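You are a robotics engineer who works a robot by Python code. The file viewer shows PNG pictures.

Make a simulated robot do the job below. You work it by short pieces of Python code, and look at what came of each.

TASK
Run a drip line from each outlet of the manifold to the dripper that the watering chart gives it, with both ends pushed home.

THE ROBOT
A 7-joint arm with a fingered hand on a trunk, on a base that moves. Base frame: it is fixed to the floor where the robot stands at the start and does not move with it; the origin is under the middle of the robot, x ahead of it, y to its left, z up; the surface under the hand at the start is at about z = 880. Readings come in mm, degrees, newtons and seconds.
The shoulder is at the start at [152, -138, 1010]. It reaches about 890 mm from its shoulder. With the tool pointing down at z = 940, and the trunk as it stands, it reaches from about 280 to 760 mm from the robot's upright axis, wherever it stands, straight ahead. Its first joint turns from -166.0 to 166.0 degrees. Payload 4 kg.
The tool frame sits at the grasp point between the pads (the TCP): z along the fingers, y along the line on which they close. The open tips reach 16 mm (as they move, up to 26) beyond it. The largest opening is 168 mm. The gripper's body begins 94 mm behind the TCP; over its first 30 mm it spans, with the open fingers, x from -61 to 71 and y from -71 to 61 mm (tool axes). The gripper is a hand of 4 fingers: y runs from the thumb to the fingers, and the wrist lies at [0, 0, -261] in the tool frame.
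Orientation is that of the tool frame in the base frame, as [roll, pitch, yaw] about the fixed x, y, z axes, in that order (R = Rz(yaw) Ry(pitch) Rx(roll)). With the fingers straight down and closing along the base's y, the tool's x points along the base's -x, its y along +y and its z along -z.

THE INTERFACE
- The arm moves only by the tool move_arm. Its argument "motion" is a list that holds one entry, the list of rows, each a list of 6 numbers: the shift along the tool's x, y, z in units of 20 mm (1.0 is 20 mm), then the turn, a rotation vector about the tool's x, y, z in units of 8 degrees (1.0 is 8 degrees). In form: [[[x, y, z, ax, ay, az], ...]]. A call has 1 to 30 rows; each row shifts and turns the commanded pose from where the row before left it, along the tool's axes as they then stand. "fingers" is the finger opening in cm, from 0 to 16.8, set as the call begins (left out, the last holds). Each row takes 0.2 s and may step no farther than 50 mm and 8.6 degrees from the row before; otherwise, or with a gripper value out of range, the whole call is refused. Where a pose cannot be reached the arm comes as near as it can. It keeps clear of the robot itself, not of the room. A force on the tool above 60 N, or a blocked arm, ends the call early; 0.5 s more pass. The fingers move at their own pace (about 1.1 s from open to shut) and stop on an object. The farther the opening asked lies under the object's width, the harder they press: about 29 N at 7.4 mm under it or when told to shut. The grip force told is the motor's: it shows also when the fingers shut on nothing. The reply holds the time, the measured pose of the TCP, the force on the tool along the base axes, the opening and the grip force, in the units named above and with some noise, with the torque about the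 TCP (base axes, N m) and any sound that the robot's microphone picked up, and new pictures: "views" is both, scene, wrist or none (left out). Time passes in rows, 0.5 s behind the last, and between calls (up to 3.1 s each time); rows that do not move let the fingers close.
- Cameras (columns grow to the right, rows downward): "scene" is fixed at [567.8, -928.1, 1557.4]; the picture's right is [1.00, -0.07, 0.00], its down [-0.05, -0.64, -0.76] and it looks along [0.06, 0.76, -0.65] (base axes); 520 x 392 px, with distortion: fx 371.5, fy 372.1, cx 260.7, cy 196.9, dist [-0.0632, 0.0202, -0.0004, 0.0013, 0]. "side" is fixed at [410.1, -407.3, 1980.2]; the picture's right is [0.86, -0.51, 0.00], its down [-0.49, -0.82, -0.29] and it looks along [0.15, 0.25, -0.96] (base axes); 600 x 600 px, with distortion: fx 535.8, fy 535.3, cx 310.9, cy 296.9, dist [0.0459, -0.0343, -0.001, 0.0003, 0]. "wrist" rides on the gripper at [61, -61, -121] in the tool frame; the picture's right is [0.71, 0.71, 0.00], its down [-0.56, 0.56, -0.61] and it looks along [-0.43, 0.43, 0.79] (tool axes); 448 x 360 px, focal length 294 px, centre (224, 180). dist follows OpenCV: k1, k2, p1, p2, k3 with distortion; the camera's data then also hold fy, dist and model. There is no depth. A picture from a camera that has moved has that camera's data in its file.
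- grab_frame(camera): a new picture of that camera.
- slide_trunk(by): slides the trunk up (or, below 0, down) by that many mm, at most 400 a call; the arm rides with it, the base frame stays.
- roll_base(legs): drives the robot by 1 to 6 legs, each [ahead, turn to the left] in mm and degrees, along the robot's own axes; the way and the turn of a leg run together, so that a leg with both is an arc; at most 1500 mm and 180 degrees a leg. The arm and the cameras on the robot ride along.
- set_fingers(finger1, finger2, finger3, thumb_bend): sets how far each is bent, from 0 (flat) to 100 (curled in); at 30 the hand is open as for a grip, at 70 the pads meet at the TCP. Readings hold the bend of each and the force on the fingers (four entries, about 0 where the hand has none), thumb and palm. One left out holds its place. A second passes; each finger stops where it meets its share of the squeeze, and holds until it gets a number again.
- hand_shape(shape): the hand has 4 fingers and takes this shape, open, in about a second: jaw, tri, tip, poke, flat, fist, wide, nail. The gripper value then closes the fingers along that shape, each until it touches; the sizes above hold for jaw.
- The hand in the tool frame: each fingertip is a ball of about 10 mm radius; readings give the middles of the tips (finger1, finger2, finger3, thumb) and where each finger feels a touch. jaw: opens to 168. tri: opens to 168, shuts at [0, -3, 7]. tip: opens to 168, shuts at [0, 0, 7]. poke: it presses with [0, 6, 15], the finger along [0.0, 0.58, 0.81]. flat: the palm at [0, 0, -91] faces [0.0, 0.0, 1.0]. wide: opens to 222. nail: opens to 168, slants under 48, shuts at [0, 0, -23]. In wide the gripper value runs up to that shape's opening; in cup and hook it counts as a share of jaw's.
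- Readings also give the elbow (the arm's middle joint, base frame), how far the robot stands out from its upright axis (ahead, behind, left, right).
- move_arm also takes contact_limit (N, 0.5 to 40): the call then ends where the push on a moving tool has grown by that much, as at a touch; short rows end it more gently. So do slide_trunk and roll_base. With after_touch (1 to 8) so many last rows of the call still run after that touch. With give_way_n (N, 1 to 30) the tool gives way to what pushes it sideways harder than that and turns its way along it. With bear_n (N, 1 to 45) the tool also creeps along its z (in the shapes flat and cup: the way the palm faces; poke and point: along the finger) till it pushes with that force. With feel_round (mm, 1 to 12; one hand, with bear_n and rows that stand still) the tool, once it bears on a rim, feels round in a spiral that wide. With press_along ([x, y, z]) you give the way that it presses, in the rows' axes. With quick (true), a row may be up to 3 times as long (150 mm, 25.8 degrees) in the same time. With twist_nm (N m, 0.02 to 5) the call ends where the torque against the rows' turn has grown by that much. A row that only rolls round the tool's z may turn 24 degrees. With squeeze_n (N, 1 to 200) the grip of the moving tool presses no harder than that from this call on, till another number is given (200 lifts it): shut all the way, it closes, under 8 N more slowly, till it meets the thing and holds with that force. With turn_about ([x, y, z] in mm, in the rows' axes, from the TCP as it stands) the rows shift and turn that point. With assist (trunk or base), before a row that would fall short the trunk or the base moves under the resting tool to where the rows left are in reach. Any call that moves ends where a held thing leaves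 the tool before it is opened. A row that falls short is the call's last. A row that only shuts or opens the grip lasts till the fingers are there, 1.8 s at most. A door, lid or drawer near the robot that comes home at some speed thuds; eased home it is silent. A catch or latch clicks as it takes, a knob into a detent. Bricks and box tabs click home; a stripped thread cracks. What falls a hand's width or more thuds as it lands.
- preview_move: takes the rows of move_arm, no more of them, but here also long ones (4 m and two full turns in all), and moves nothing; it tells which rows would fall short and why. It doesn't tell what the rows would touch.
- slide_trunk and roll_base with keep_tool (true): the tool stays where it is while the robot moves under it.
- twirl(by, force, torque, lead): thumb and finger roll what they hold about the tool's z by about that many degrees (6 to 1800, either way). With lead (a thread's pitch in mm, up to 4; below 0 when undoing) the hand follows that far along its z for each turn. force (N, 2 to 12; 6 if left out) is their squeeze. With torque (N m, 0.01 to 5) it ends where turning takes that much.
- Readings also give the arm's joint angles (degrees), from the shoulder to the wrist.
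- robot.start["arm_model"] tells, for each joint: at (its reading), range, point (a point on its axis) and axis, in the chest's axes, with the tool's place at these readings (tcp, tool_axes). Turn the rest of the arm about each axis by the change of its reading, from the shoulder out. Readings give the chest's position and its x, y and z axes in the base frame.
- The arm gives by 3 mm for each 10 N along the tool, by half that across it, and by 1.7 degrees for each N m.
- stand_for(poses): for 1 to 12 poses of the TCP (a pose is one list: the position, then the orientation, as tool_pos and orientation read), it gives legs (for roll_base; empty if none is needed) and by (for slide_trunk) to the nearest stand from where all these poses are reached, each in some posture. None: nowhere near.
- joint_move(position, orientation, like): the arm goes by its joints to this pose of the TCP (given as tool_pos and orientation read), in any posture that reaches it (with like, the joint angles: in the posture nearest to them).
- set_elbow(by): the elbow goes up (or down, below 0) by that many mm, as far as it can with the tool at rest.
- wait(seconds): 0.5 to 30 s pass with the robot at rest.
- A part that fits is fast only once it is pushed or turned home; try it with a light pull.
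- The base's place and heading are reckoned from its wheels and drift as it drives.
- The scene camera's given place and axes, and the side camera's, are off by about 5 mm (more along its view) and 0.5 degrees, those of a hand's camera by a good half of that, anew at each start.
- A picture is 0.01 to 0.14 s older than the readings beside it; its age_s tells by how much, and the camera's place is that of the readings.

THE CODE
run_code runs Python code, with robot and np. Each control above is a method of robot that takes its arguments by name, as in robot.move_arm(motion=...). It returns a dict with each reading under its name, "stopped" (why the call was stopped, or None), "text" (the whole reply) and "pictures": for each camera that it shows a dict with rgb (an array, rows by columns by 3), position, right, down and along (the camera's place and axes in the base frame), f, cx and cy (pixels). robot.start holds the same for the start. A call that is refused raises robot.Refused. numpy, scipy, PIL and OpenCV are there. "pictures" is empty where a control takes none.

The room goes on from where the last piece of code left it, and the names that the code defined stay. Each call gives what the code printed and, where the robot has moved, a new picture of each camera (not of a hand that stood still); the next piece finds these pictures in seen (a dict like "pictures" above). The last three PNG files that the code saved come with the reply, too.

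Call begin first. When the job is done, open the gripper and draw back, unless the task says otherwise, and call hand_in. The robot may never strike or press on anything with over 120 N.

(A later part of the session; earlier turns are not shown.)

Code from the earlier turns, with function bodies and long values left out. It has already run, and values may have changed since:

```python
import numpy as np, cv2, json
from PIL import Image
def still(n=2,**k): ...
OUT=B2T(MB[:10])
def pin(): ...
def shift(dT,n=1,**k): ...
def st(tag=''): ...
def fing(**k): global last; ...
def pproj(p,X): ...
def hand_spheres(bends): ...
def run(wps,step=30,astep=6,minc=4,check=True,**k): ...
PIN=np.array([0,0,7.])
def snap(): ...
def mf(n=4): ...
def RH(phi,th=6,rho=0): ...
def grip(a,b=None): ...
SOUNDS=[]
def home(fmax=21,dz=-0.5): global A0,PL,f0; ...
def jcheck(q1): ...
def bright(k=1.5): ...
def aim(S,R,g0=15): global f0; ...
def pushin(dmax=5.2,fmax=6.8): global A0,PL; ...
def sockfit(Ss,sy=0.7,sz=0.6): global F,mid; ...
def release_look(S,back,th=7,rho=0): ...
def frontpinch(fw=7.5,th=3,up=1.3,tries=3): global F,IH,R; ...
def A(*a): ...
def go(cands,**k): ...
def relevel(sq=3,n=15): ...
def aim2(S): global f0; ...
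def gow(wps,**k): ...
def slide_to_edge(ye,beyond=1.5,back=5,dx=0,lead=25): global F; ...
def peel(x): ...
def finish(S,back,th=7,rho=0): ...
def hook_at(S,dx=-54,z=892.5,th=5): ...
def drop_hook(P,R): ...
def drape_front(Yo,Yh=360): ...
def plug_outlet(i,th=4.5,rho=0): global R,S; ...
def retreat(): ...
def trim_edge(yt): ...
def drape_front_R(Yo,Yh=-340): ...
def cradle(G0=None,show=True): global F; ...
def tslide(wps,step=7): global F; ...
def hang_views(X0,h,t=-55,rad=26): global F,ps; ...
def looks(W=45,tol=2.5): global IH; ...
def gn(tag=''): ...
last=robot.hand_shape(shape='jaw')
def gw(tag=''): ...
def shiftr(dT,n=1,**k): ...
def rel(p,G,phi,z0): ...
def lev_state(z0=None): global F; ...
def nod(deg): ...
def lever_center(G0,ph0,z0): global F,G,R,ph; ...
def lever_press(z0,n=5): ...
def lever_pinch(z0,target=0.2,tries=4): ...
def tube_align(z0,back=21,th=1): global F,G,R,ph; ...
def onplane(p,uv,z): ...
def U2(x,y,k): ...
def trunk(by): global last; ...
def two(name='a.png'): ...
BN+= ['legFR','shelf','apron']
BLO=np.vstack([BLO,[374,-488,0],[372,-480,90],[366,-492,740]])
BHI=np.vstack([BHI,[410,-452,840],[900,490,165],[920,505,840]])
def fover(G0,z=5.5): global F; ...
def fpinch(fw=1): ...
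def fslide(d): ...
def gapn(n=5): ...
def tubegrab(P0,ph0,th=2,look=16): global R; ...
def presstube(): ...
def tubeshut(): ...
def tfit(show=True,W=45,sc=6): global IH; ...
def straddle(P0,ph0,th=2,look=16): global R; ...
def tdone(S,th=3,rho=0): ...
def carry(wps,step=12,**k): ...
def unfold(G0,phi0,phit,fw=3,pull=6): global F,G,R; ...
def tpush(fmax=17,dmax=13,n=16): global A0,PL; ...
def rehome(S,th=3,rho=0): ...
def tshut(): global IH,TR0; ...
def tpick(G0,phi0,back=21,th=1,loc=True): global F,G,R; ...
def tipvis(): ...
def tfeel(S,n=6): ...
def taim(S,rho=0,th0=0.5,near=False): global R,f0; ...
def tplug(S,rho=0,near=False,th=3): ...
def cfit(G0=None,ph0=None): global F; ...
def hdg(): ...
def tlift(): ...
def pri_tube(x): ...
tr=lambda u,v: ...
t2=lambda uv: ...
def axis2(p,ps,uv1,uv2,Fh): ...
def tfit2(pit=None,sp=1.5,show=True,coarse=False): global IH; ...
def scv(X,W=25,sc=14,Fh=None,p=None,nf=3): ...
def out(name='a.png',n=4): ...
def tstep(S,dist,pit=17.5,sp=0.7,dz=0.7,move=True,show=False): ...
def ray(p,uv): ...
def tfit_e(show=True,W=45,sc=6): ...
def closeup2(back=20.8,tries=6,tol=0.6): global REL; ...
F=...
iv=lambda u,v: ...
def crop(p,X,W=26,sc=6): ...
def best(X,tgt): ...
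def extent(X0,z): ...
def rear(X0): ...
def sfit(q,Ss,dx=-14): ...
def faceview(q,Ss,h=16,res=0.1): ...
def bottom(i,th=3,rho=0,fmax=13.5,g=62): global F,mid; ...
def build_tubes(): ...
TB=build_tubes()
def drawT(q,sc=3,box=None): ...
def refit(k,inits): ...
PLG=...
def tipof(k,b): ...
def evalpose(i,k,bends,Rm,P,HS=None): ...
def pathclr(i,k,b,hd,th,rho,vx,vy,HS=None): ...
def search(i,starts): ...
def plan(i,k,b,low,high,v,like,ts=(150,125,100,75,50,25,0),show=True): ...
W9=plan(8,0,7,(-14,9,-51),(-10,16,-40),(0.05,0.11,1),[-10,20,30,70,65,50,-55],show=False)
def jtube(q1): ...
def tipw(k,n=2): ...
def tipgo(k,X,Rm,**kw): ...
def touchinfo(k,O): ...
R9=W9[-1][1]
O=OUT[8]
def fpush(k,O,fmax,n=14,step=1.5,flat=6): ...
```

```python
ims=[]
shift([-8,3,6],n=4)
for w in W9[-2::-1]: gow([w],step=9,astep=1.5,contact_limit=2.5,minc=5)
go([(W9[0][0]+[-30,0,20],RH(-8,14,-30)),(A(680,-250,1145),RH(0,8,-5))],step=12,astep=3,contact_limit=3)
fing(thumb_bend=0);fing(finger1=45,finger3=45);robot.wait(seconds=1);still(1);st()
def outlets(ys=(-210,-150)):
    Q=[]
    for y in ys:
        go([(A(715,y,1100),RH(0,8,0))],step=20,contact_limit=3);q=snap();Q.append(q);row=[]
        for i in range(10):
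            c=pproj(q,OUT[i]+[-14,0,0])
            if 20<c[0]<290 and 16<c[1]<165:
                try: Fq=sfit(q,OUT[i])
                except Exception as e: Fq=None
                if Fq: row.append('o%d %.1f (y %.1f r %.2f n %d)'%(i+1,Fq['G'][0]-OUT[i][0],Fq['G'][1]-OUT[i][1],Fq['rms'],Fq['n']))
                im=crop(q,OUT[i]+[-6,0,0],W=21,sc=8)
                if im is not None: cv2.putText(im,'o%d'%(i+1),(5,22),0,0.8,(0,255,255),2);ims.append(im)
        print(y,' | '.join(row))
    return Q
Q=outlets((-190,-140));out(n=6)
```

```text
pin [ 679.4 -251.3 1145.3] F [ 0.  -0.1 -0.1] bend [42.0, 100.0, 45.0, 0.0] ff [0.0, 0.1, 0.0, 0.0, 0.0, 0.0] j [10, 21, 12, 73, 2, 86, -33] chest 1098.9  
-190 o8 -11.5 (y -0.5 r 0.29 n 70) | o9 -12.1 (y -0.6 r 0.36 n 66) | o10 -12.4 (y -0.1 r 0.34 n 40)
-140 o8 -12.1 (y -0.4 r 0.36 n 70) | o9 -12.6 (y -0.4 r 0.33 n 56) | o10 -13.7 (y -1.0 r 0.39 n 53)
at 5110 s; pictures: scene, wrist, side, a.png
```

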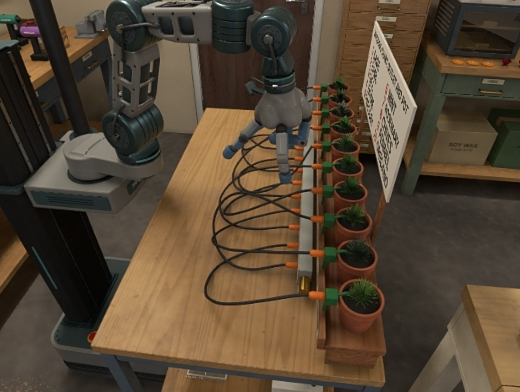

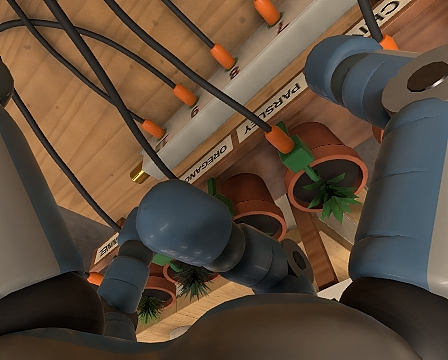

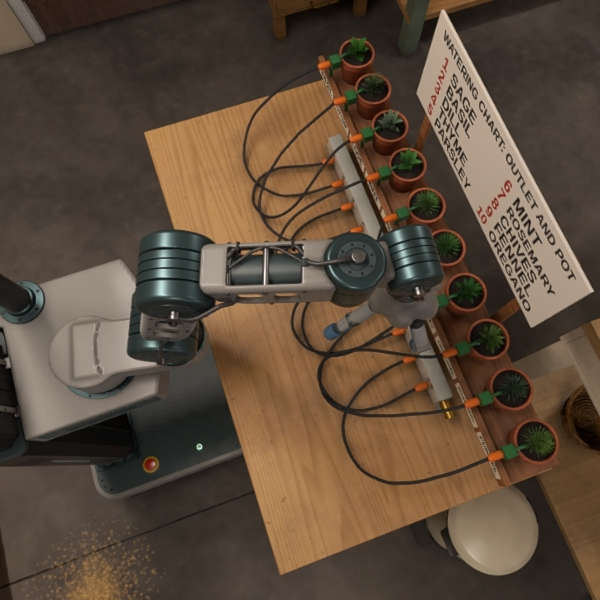

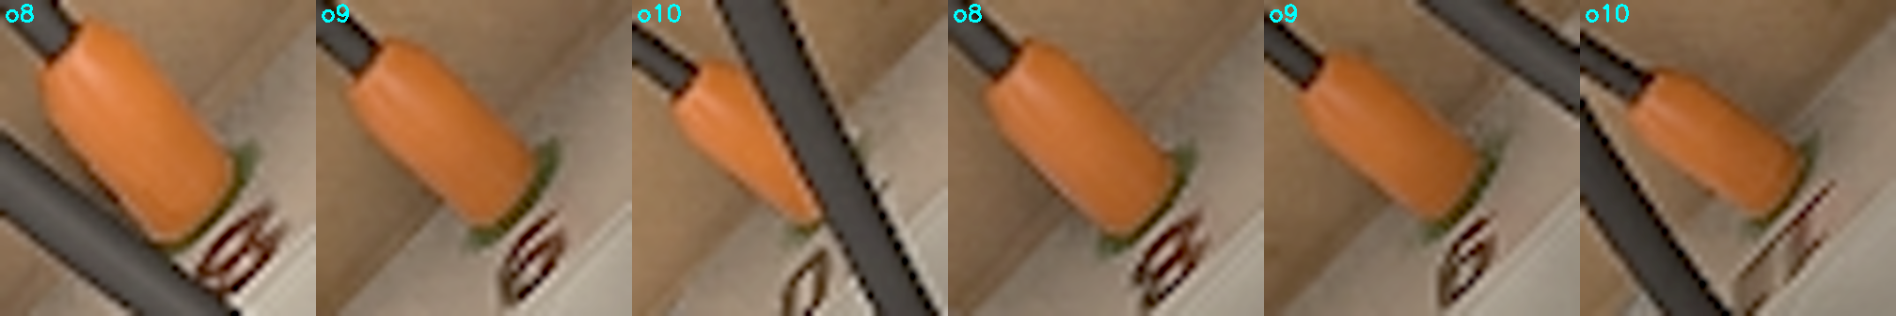

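```python
def ev2(i,hd,th,rho,tb=0,g=69,dx=-33,dz=0):
    bends=[g,100,g,tb];S_,names=hand_spheres(bends);Rm=RH(hd,th,rho);C_=(S_[:,:3]-PIN)@Rm.T+OUT[i]+[dx,0,dz];rad=S_[:,3]
    dd=np.maximum(BLO[None]-C_[:,None],C_[:,None]-BHI[None]);D=np.linalg.norm(np.maximum(dd,0),axis=2)+np.minimum(dd.max(2),0)-rad[:,None]
    keep=np.ones(len(PLG),bool);keep[3*i:3*i+3]=False;Dp=np.linalg.norm(C_[:,None]-PLG[keep][None],axis=2)-rad[:,None]-7.5
    a=np.unravel_index(D.argmin(),D.shape);b=np.unravel_index(Dp.argmin(),Dp.shape);pen={}
    for kk,X in TB.items():
        X=X[25:] if kk==i+1 else X;Dt=np.linalg.norm(C_[:,None]-X[None],axis=2)-rad[:,None]-3;c=np.unravel_index(Dt.argmin(),Dt.shape)
        if Dt.min()<0: pen[kk]=(int(Dt.min()),names[c[0]])
    return (round(D.min()),names[a[0]],BN[a[1]]),(round(Dp.min()),names[b[0]],PLG[keep][b[1]].round().tolist()),pen
for i in (5,8):
    print('outlet',i+1)
    for hd,th,rho in [(0,6,0),(0,12,0),(0,16,0),(0,12,15),(0,12,-15),(0,16,22),(0,16,-22),(12,14,15),(-12,14,-15)]:
        print('  ',hd,th,rho,ev2(i,hd,th,rho))
```

```text
outlet 6
   0 6 0 ((9, 'f2', 'manifold'), (11, 'f2', [779.0, -39.0, 1021.0]), {8: (-5, 'wrist')})
   0 12 0 ((12, 'th', 'table'), (21, 'f2', [779.0, -39.0, 1021.0]), {8: (-5, 'th')})
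   0 16 0 ((3, 'th', 'table'), (24, 'f3', [734.0, -81.0, 906.0]), {8: (-5, 'th')})
   0 12 15 ((11, 'f2', 'manifold'), (15, 'f3', [734.0, -81.0, 906.0]), {3: (-5, 'f1'), 8: (-2, 'f2')})
   0 12 -15 ((11, 'f2', 'manifold'), (15, 'f1', [734.0, 39.0, 906.0]), {3: (-4, 'f2'), 8: (-7, 'th')})
   0 16 22 ((4, 'th', 'table'), (12, 'f3', [734.0, -81.0, 906.0]), {3: (-10, 'f1'), 8: (-2, 'f1')})
   0 16 -22 ((4, 'th', 'table'), (12, 'f1', [734.0, 39.0, 906.0]), {3: (-10, 'f2'), 8: (-7, 'f3')})
   12 14 15 ((8, 'th', 'table'), (11, 'f3', [734.0, -81.0, 906.0]), {3: (-6, 'f1'), 8: (-6, 'f2')})
   -12 14 -15 ((8, 'th', 'table'), (11, 'f1', [734.0, 39.0, 906.0]), {3: (-5, 'f2'), 8: (-2, 'f3')})
outlet 9
   0 6 0 ((9, 'f2', 'manifold'), (16, 'palm', [779.0, -229.0, 1021.0]), {5: (-6, 'f1'), 10: (-27, 'wrist')})
   0 12 0 ((12, 'th', 'table'), (24, 'f3', [734.0, -261.0, 906.0]), {5: (-8, 'f1'), 10: (-33, 'wrist')})
   0 16 0 ((3, 'th', 'table'), (24, 'f1', [734.0, -141.0, 906.0]), {5: (-9, 'f1'), 10: (-34, 'wrist')})
   0 12 15 ((11, 'f2', 'manifold'), (15, 'f3', [734.0, -261.0, 906.0]), {10: (-16, 'cam')})
   0 12 -15 ((11, 'f2', 'manifold'), (15, 'f1', [734.0, -141.0, 906.0]), {5: (-4, 'wrist'), 10: (-12, 'wrist')})
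   0 16 22 ((4, 'th', 'table'), (12, 'f3', [734.0, -261.0, 906.0]), {10: (-9, 'cam')})
   0 16 -22 ((4, 'th', 'table'), (12, 'f1', [734.0, -141.0, 906.0]), {5: (-12, 'wrist'), 10: (-17, 'palm')})
   12 14 15 ((8, 'th', 'table'), (11, 'f3', [734.0, -261.0, 906.0]), {10: (-15, 'palm')})
   -12 14 -15 ((8, 'th', 'table'), (11, 'f1', [734.0, -141.0, 906.0]), {5: (-8, 'wrist'), 10: (-15, 'palm')})
at 5110 s; pictures: none, as the robot has not moved
```

```python
ims=[];O=OUT[8];R9=RH(0,9,-12)
try:
    grip(61);go([(A(708,-205,1095),R9)],step=15,contact_limit=2.5)
    for z in (1045,1010,985,960):
        gow([(A(708,-204,z),R9)],step=7,contact_limit=2.5,minc=3);print(pin().round(),mf(2),last['finger forces']);ims.append(cv2.resize(snap()['rgb'],(560,450)))
    scv(O+[-40,0,70],W=70,sc=5)
finally: Image.fromarray(np.vstack([np.hstack(ims[:2]),np.hstack(ims[2:4])])).save('a.png') if len(ims)>=4 else out();out('b.png',1)
```

```text
[ 710. -205. 1047.] [-0.2  0.1 -0.1] [0.0, 0.0, 0.0, 0.0, 0.0, 0.0]
[ 708. -204. 1008.] [-0.3 -0.4  0.5] [0.0, 0.0, 0.0, 0.1, 0.1, 0.0]
[ 707. -205.  985.] [-0.2 -0.2 -0.1] [0.0, 0.0, 0.0, 0.0, 0.0, 0.0]
[ 707. -203.  961.] [ 0.1 -0.1  0.9] [0.0, 0.1, 0.0, 0.1, 0.0, 0.0]
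at 5125 s; pictures: scene, wrist, side, a.png, b.png
```

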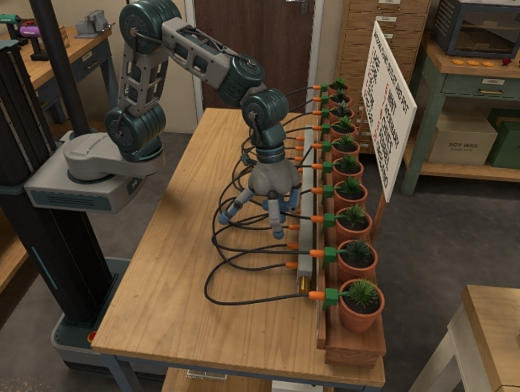

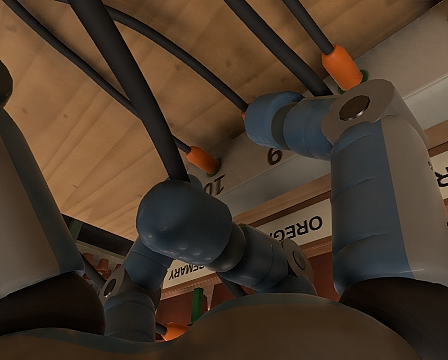

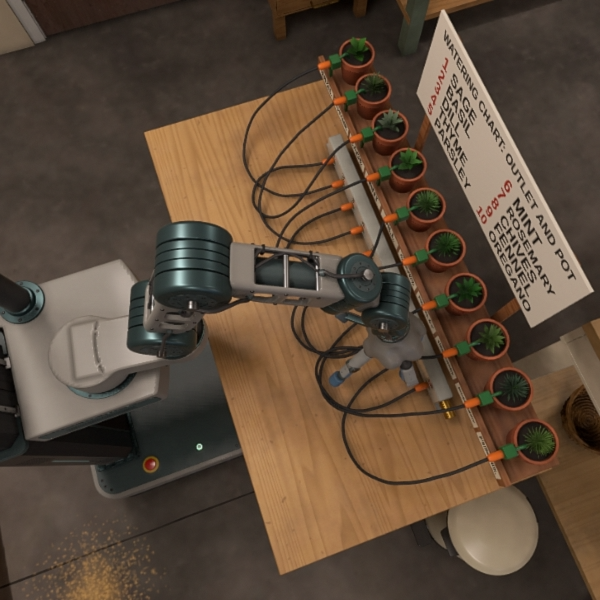

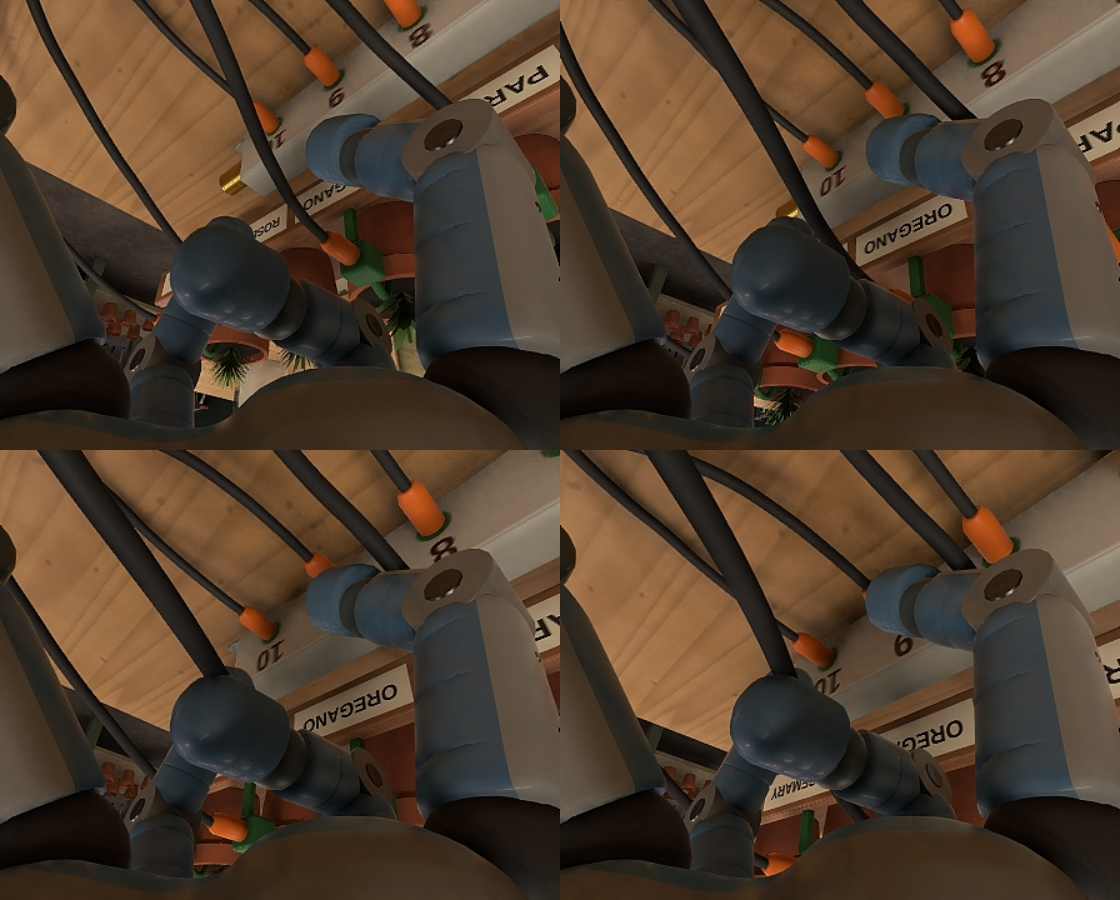

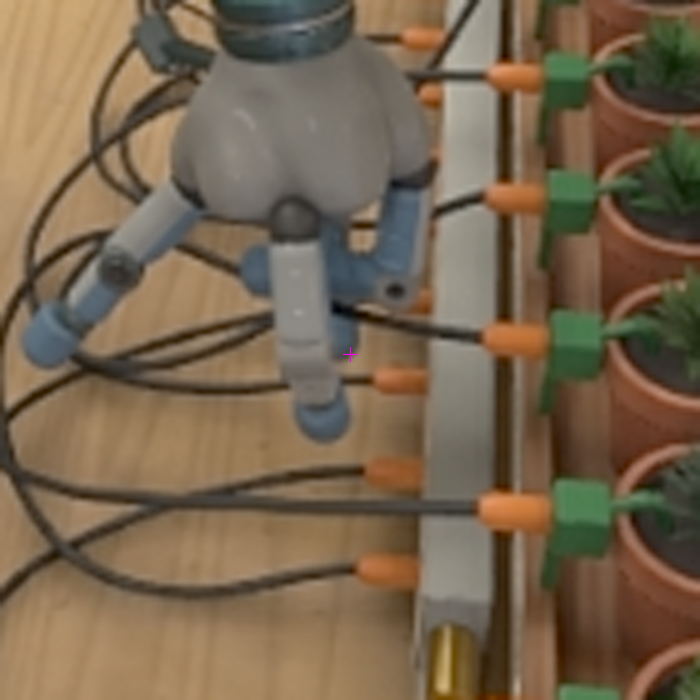

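```python
ims=[]
try:
    grip(63)
    for z in (945,930,919):
        gow([(A(710,-201,z),R9)],step=5,contact_limit=2.5,minc=3);print(pin().round(),mf(2),last['finger forces']);ims.append(cv2.resize(snap()['rgb'],(560,450)))
    Image.fromarray(np.hstack(ims)).save('a.png');ims=[]
    sockfit(O,sy=1.5,sz=1.2);print(F['G']-O)
finally: scv(O+[-40,0,70],W=70,sc=5);out('b.png',2)
```

```text
[ 711. -200.  946.] [ 0.  -0.6  1.2] [0.0, 0.1, 0.0, 0.1, 0.0, 0.1]
[ 710. -201.  929.] [ 0.9 -0.   1.3] [0.0, 0.0, 0.1, 0.1, 0.1, 0.0]
[ 710. -201.  920.] [ 0.4 -0.2  1.4] [0.0, 0.0, 0.0, 0.0, 0.1, 0.0]
G [ 739.9 -201.8  905.9] phi 0.1 pit 0.3 rms 0.25 n 73
G-mid [ 30.3   0.  -15.4]
[-13.8  -0.7  -0. ]
at 5132 s; pictures: scene, wrist, side, a.png, b.png
```

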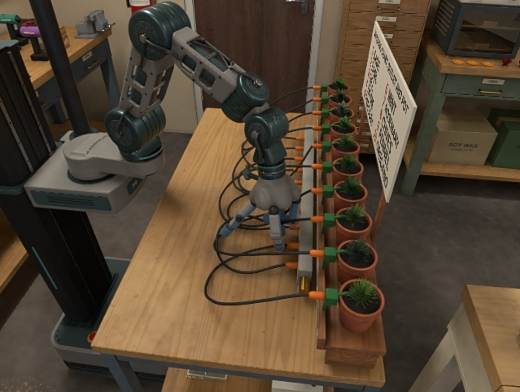

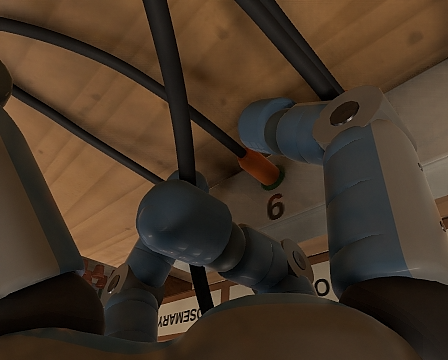

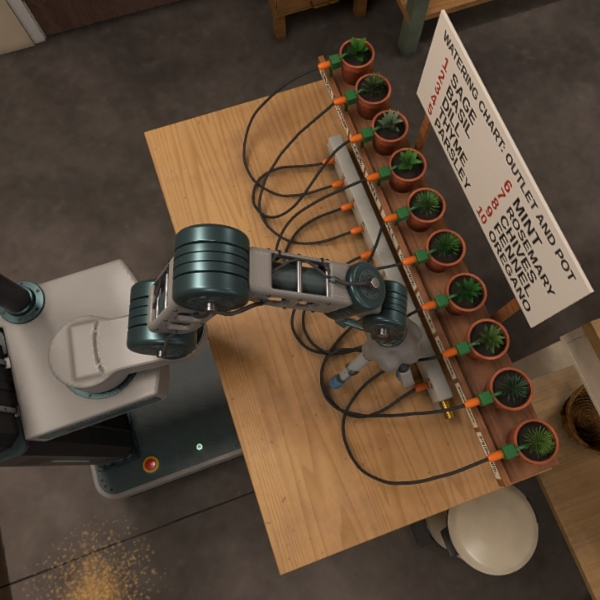

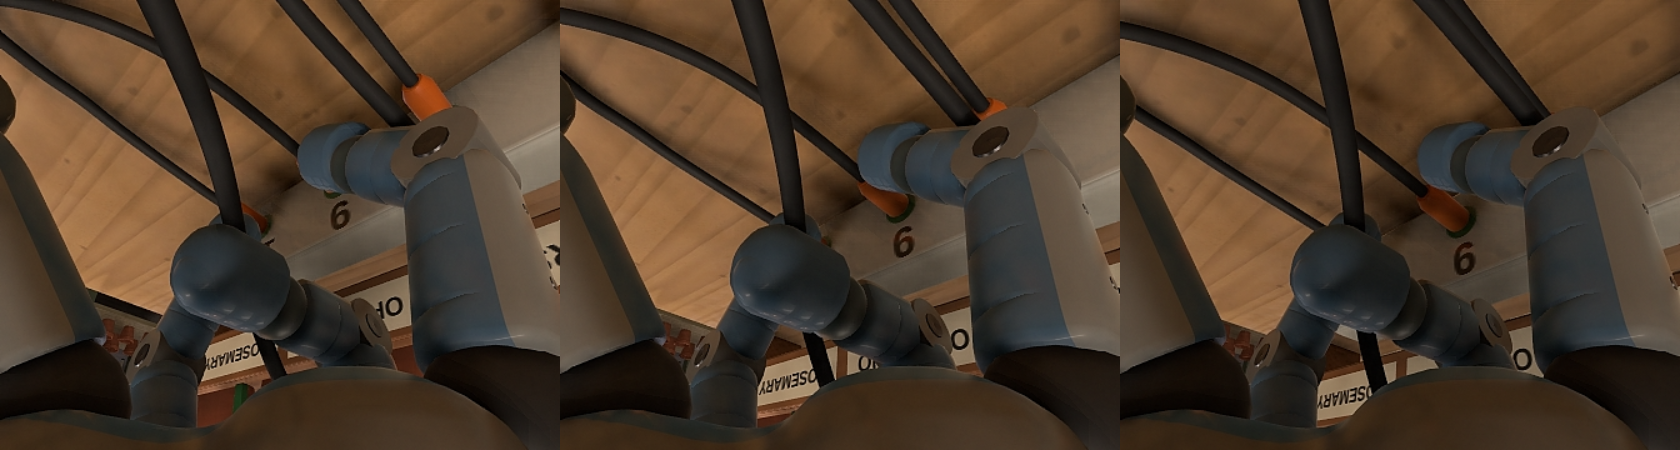

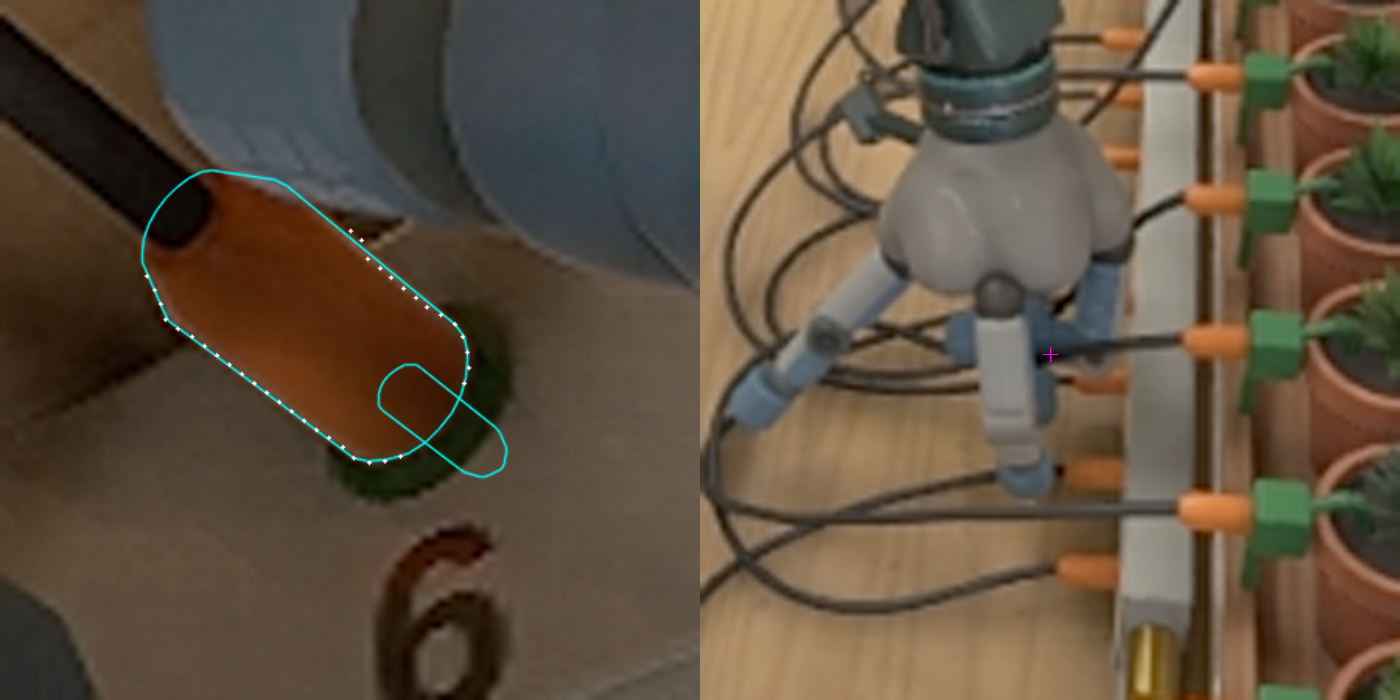

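```python
try:
    grip(64);n0=len(SOUNDS);home(fmax=12.5);grip(63)
    run([(A(710,-201,919),R9)],step=4,astep=2,minc=-4,check=False);sockfit(O,sy=1.5,sz=1.2);print('after',F['G']-O,SOUNDS[n0:]);ims=[ims[0],ims[-2],ims[-1]]
finally: out()
```

```text
T pin [ 721.4 -201.8  905.4] F [-0.2 -0.1  1.6] b [69.0, 70.0] ff [0.1, 0.2] tips [10.7 -6.5] [-9.9 -6.4] gap 20.6 touch None 
   0 [ 0.6  0.2 -0.6] F [-3.1 -0.2  0.5] 21.3
   1 [ 1.1 -0.7 -1.2] F [-7.5  0.4 -0.1] 21.3
   2 [ 1.4  0.5 -1.2] F [-8.7  0.1 -0.1] 21.3
   3 [ 2.4 -0.3 -0.1] F [-9.8 -0.3 -1.1] 21.3
   4 [ 2.3 -0.1 -1.2] F [-15.1   0.2  -0.7] 21.6
STOPPED: stopped in row 2: the held thing left the tool; the commanded pose is now the measured one
unloaded [-1.2 -0.9 -0.7]
NO SNAP
G [ 741.1 -200.8  905.7] phi -0.4 pit 0.2 rms 0.26 n 73
G-mid [ 30.4   0.9 -13.5]
after [-12.6   0.3  -0.2] []
at 5156 s; pictures: scene, wrist, side, a.png
```

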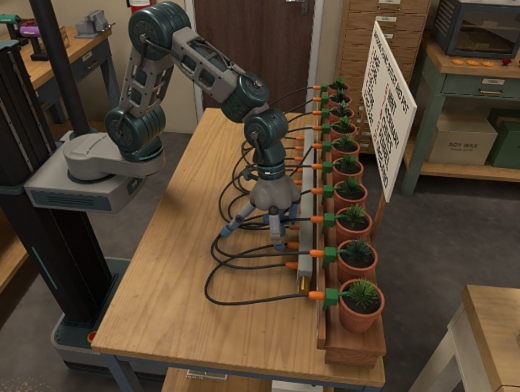

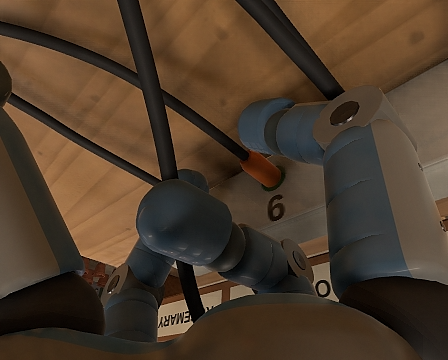

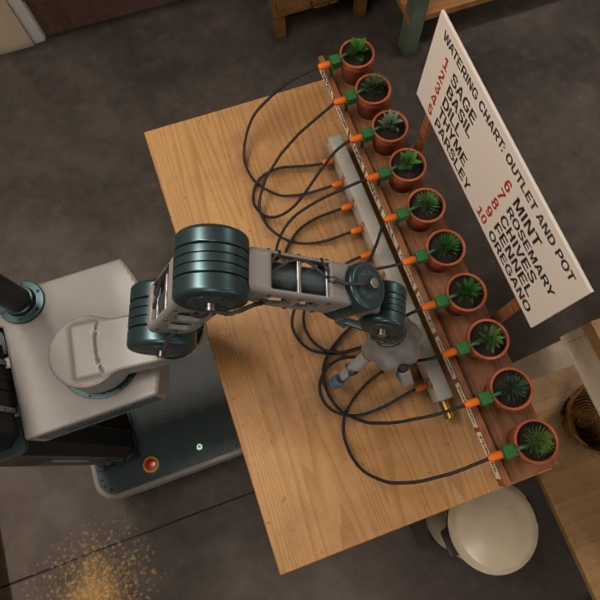

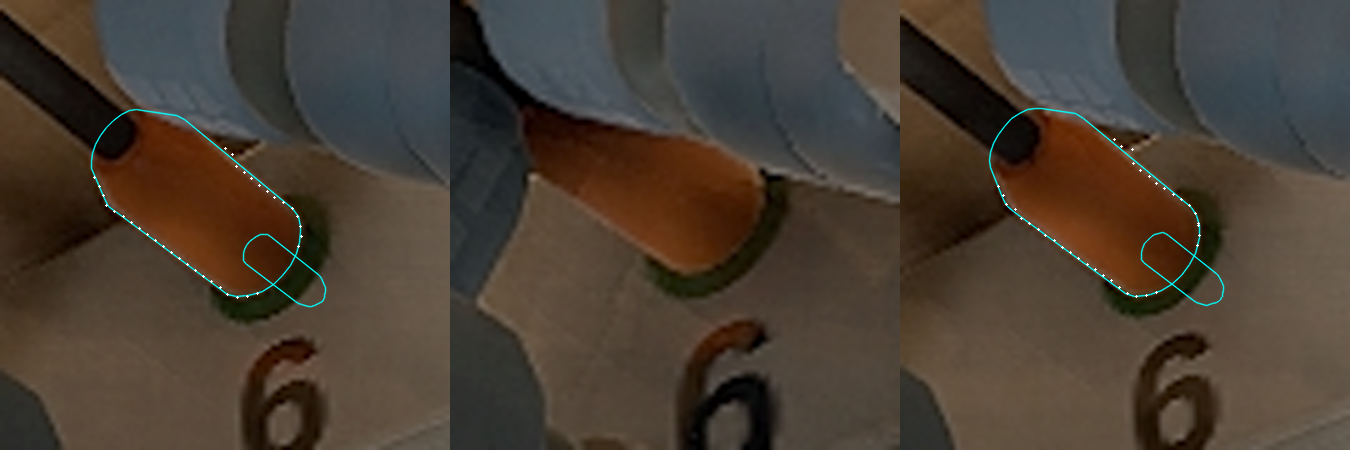

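```python
ims=[]
def liftout(x,y,Rm,zs=(940,965,990,1015,1045,1075,1105)):
    for z in zs:
        gow([(A(x,y,z),Rm)],step=6,contact_limit=2.5,minc=0);f=mf(2);print(pin().round(),f);ims.append(cv2.resize(snap()['rgb'],(448,360)))
        if f[2]<-1.3 or np.linalg.norm(f[:2])>2.5: print('something pulls');break
def grid(name='a.png',n=4):
    T_=list(ims);T_+=[np.zeros_like(T_[0])]*((-len(T_))%n);Image.fromarray(np.vstack([np.hstack(T_[i:i+n]) for i in range(0,len(T_),n)])).save(name)
try: liftout(708,-203,R9)
finally: grid()
```

```text
[ 710. -203.  940.] [-0.5  0.2 -0.5]
[ 708. -203.  965.] [-0.2 -0.  -0.3]
[ 707. -203.  989.] [0.2 0.2 0.2]
[ 710. -204. 1016.] [ 0.2 -0.1 -0.1]
[ 708. -203. 1045.] [-0.1  0.1  0.3]
[ 707. -202. 1075.] [ 0.  -0.1  0.1]
[ 707. -204. 1104.] [-0.4  0.2 -0.1]
at 5172 s; pictures: scene, wrist, side, a.png
```

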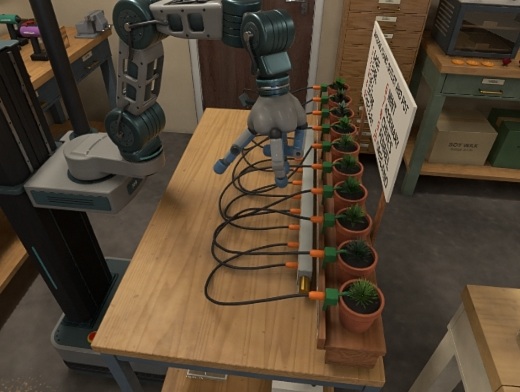

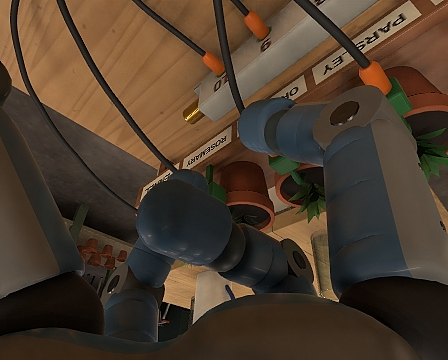

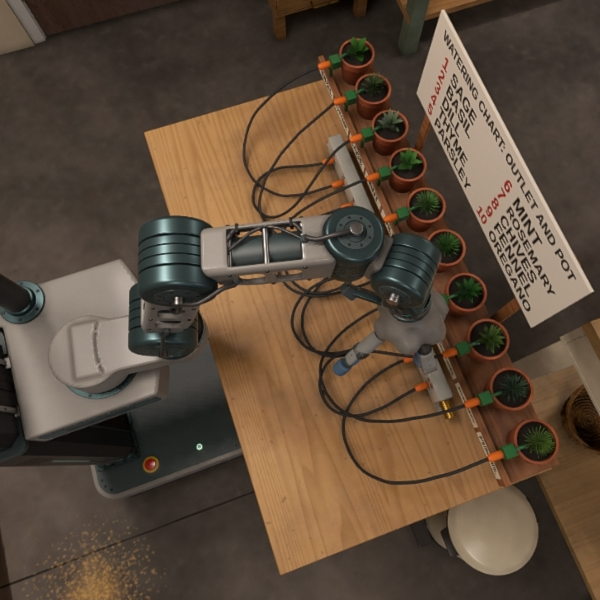

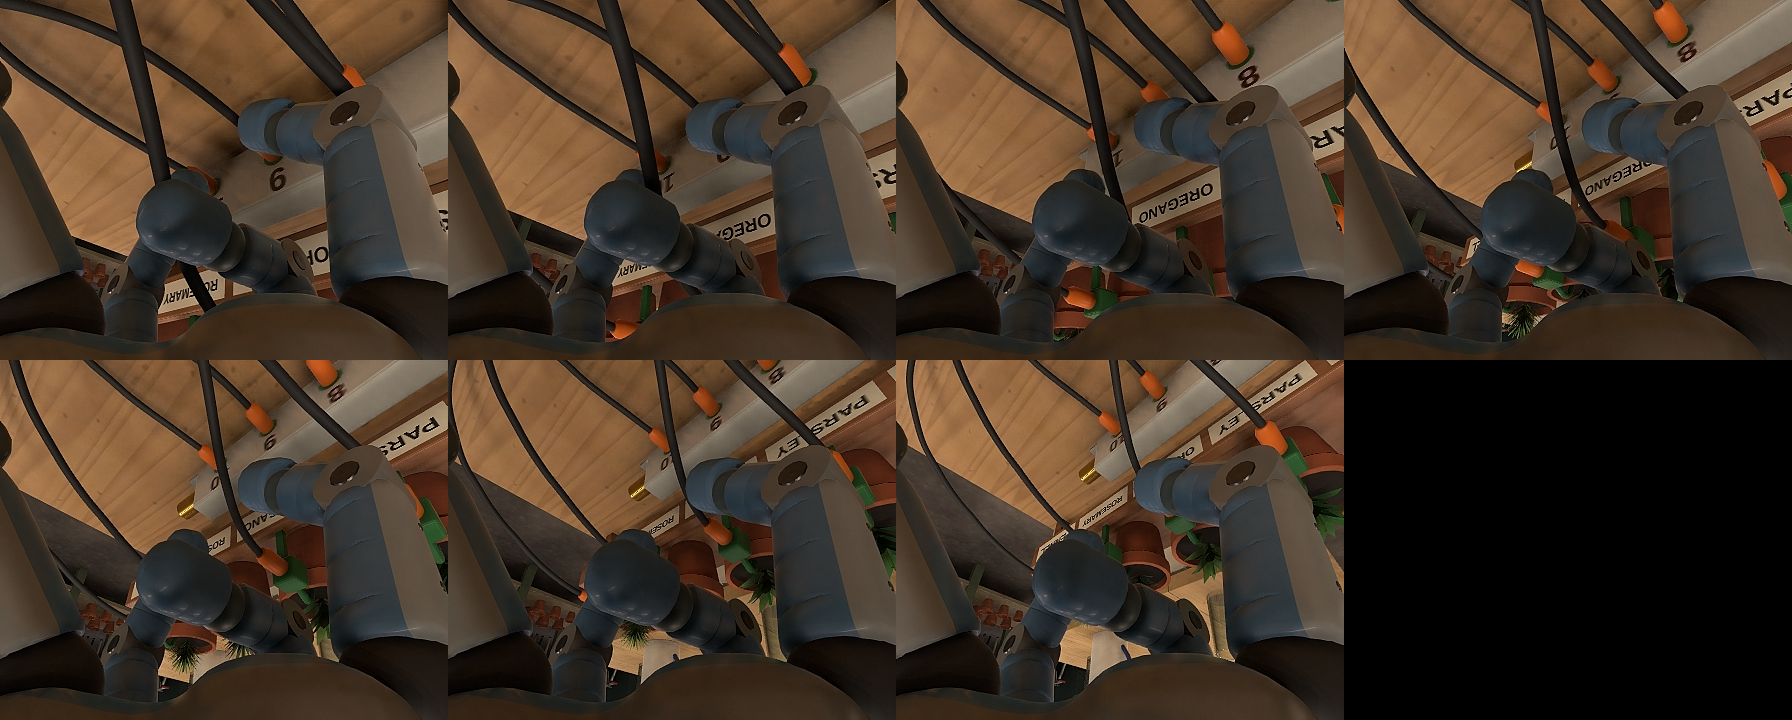

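```python
ims=[];O=OUT[5];R6=RH(0,9,-9)
try:
    grip(55);go([(A(708,-100,1105),R6),(A(708,-13,1090),R6)],step=15,contact_limit=2.5)
    for z in (1035,1000,975,955):
        gow([(A(708,-13,z),R6)],step=7,contact_limit=2.5,minc=3);print(pin().round(),mf(2),last['finger forces']);ims.append(snap()['rgb'])
finally: grid();ims=[];scv(O+[-40,0,70],W=70,sc=5);out('b.png',1)
```

```text
[ 707.  -13. 1035.] [-0.   0.2  0. ] [0.0, 0.1, 0.0, 0.1, 0.0, 0.1]
[ 707.  -13. 1001.] [ 0.3  0.3 -0.2] [0.1, 0.0, 0.1, 0.1, 0.0, 0.1]
[708. -15. 975.] [ 0.3  0.2 -0.2] [0.0, 0.1, 0.0, 0.0, 0.0, 0.0]
[707. -11. 954.] [ 0.2  0.3 -0.2] [0.0, 0.1, 0.0, 0.0, 0.0, 0.0]
at 5192 s; pictures: scene, wrist, side, a.png, b.png
```

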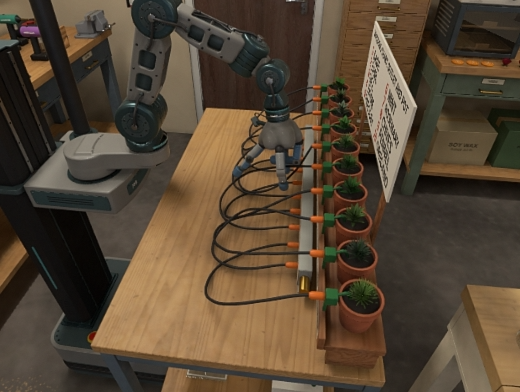

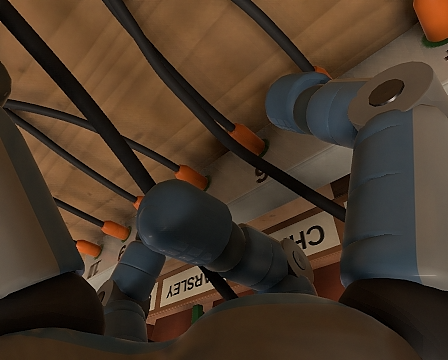

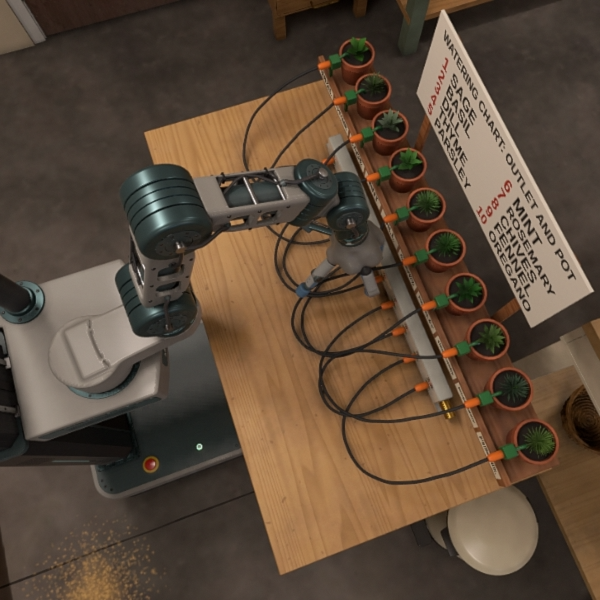

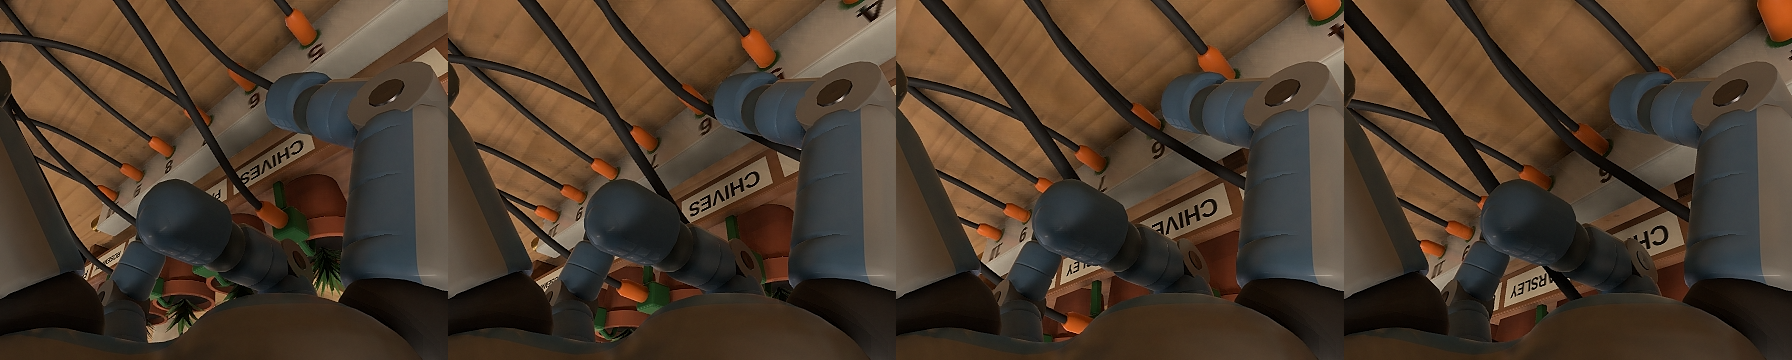

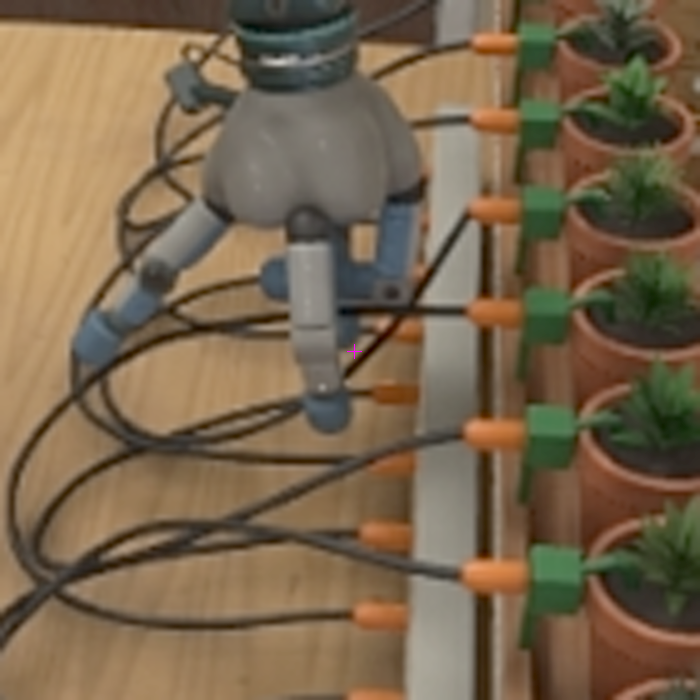

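```python
ims=[]
try:
    gow([(A(711,-17,936),R6)],step=5,contact_limit=2.5,minc=3);print(pin().round(),mf(2));ims.append(snap()['rgb']);grip(60)
    gow([(A(711,-21,920),R6)],step=5,contact_limit=2.5,minc=3);grip(63);print(pin().round(),mf(2),last['finger forces']);ims.append(snap()['rgb']);grid(n=2);ims=[]
    sockfit(O,sy=1.5,sz=1.2);print(F['G']-O)
finally: scv(O+[-40,0,70],W=70,sc=5);out('b.png',2)
```

```text
[711. -17. 936.] [0.3 0.1 0.3]
[711. -23. 921.] [-0.2  0.2  0.1] [0.1, 0.1, 0.1, 0.0, 0.0, 0.1]
G [739.4 -22.8 906.3] phi 0.8 pit -0.5 rms 0.39 n 60
G-mid [ 28.6   1.4 -14. ]
[-14.3  -1.6   0.4]
at 5198 s; pictures: scene, wrist, side, a.png, b.png
```

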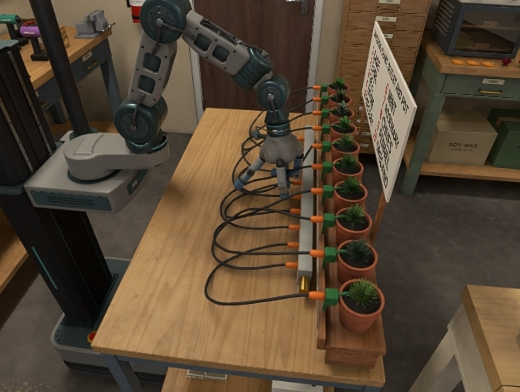

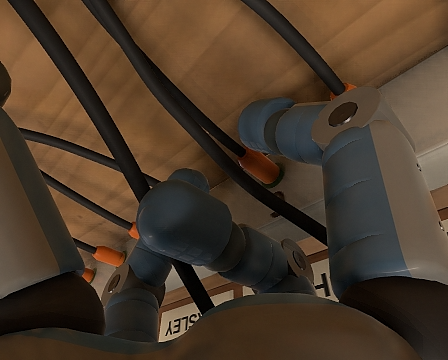

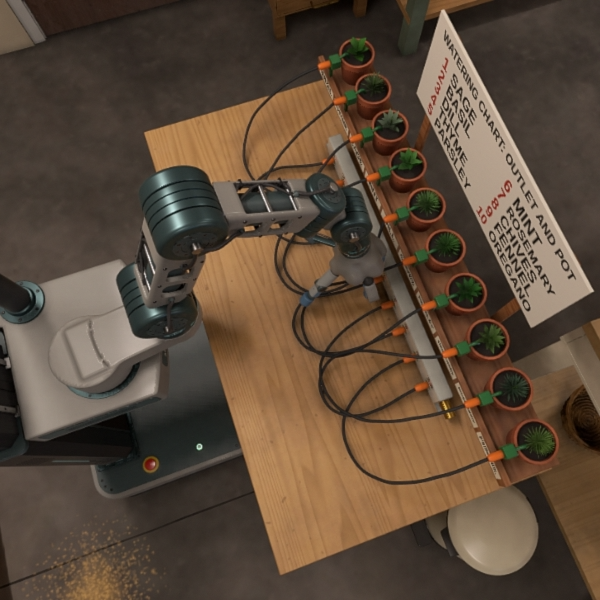

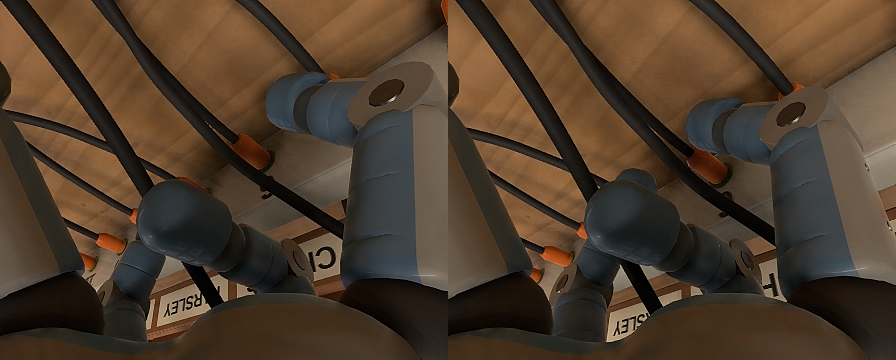

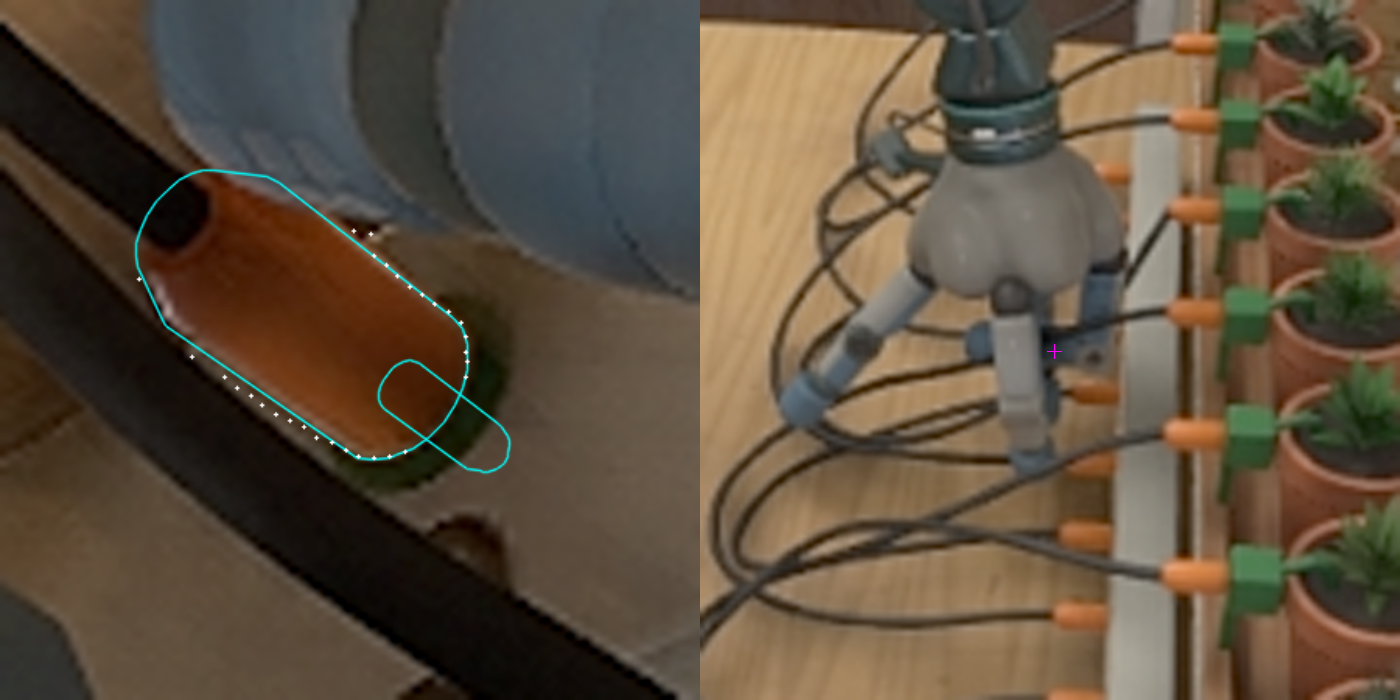

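```python
try:
    grip(64);n0=len(SOUNDS);home(fmax=12.5);grip(63)
    run([(A(711,-21,920),R6)],step=4,astep=2,minc=-4,check=False);sockfit(O,sy=1.5,sz=1.2);print('after',F['G']-O,SOUNDS[n0:]);ims=[ims[0],ims[-2],ims[-1]];out('b.png');ims=[]
    gow([(A(711,-17,936),R6)],step=5,contact_limit=2.5,minc=0);grip(55)
    liftout(708,-13,R6,zs=(955,975,1000,1025,1055,1085,1110))
finally: grid()
```

```text
T pin [721.6 -21.1 906.6] F [ 0.1 -0.5  0.3] b [70.0, 69.0] ff [0.2, 0.0] tips [10.6 -5.9] [-11.   -6.1] gap 21.6 touch None 
   0 [ 0.6  0.4 -0.3] F [-3.4  0.2 -0.1] 20.7
   1 [ 0.8 -0.7 -1.5] F [-7.3  0.4 -0. ] 21.0
   2 [ 0.9 -1.1 -2.4] F [-9.4  0.2  0.1] 21.0
   3 [ 2.  -0.2 -0.3] F [-12.3  -0.7  -0.1] 21.7
   4 [ 2.  -0.9 -1.5] F [-16.6  -1.    0.2] 21.7
STOPPED: stopped in row 2: the held thing left the tool; the commanded pose is now the measured one
unloaded [-1.4 -0.9 -0.7]
NO SNAP
G [741.2 -20.8 905.9] phi 0.0 pit -0.0 rms 0.25 n 81
G-mid [ 28.5  -0.7 -13.6]
after [-12.5   0.4   0. ] []
STOP pin [708.1 -12.9 954.8] F [ 0.7 -0.7 -0.6] bend [55.0, 99.0, 55.0, 0.0] ff [0.1, 0.1, 0.0, 0.0, 0.0, 0.0] j [-8, 4, 11, 114, 14, 46, -7] chest 1099.6 stopped in row 4: the force on the tool changed by as much as was asked; the commanded pose now lies on the row's line, as far along as the tool got 
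Traceback (most recent call last):
  File "code460", line 6, in <module>
    finally: grid()
             ~~~~^^
  File "code457", line 7, in grid
    T_=list(ims);T_+=[np.zeros_like(T_[0])]*((-len(T_))%n);Image.fromarray(np.vstack([np.hstack(T_[i:i+n]) for i in range(0,len(T_),n)])).save(name)
                                    ~~^^^
IndexError: list index out of range
at 5227 s; pictures: scene, wrist, side, b.png
```

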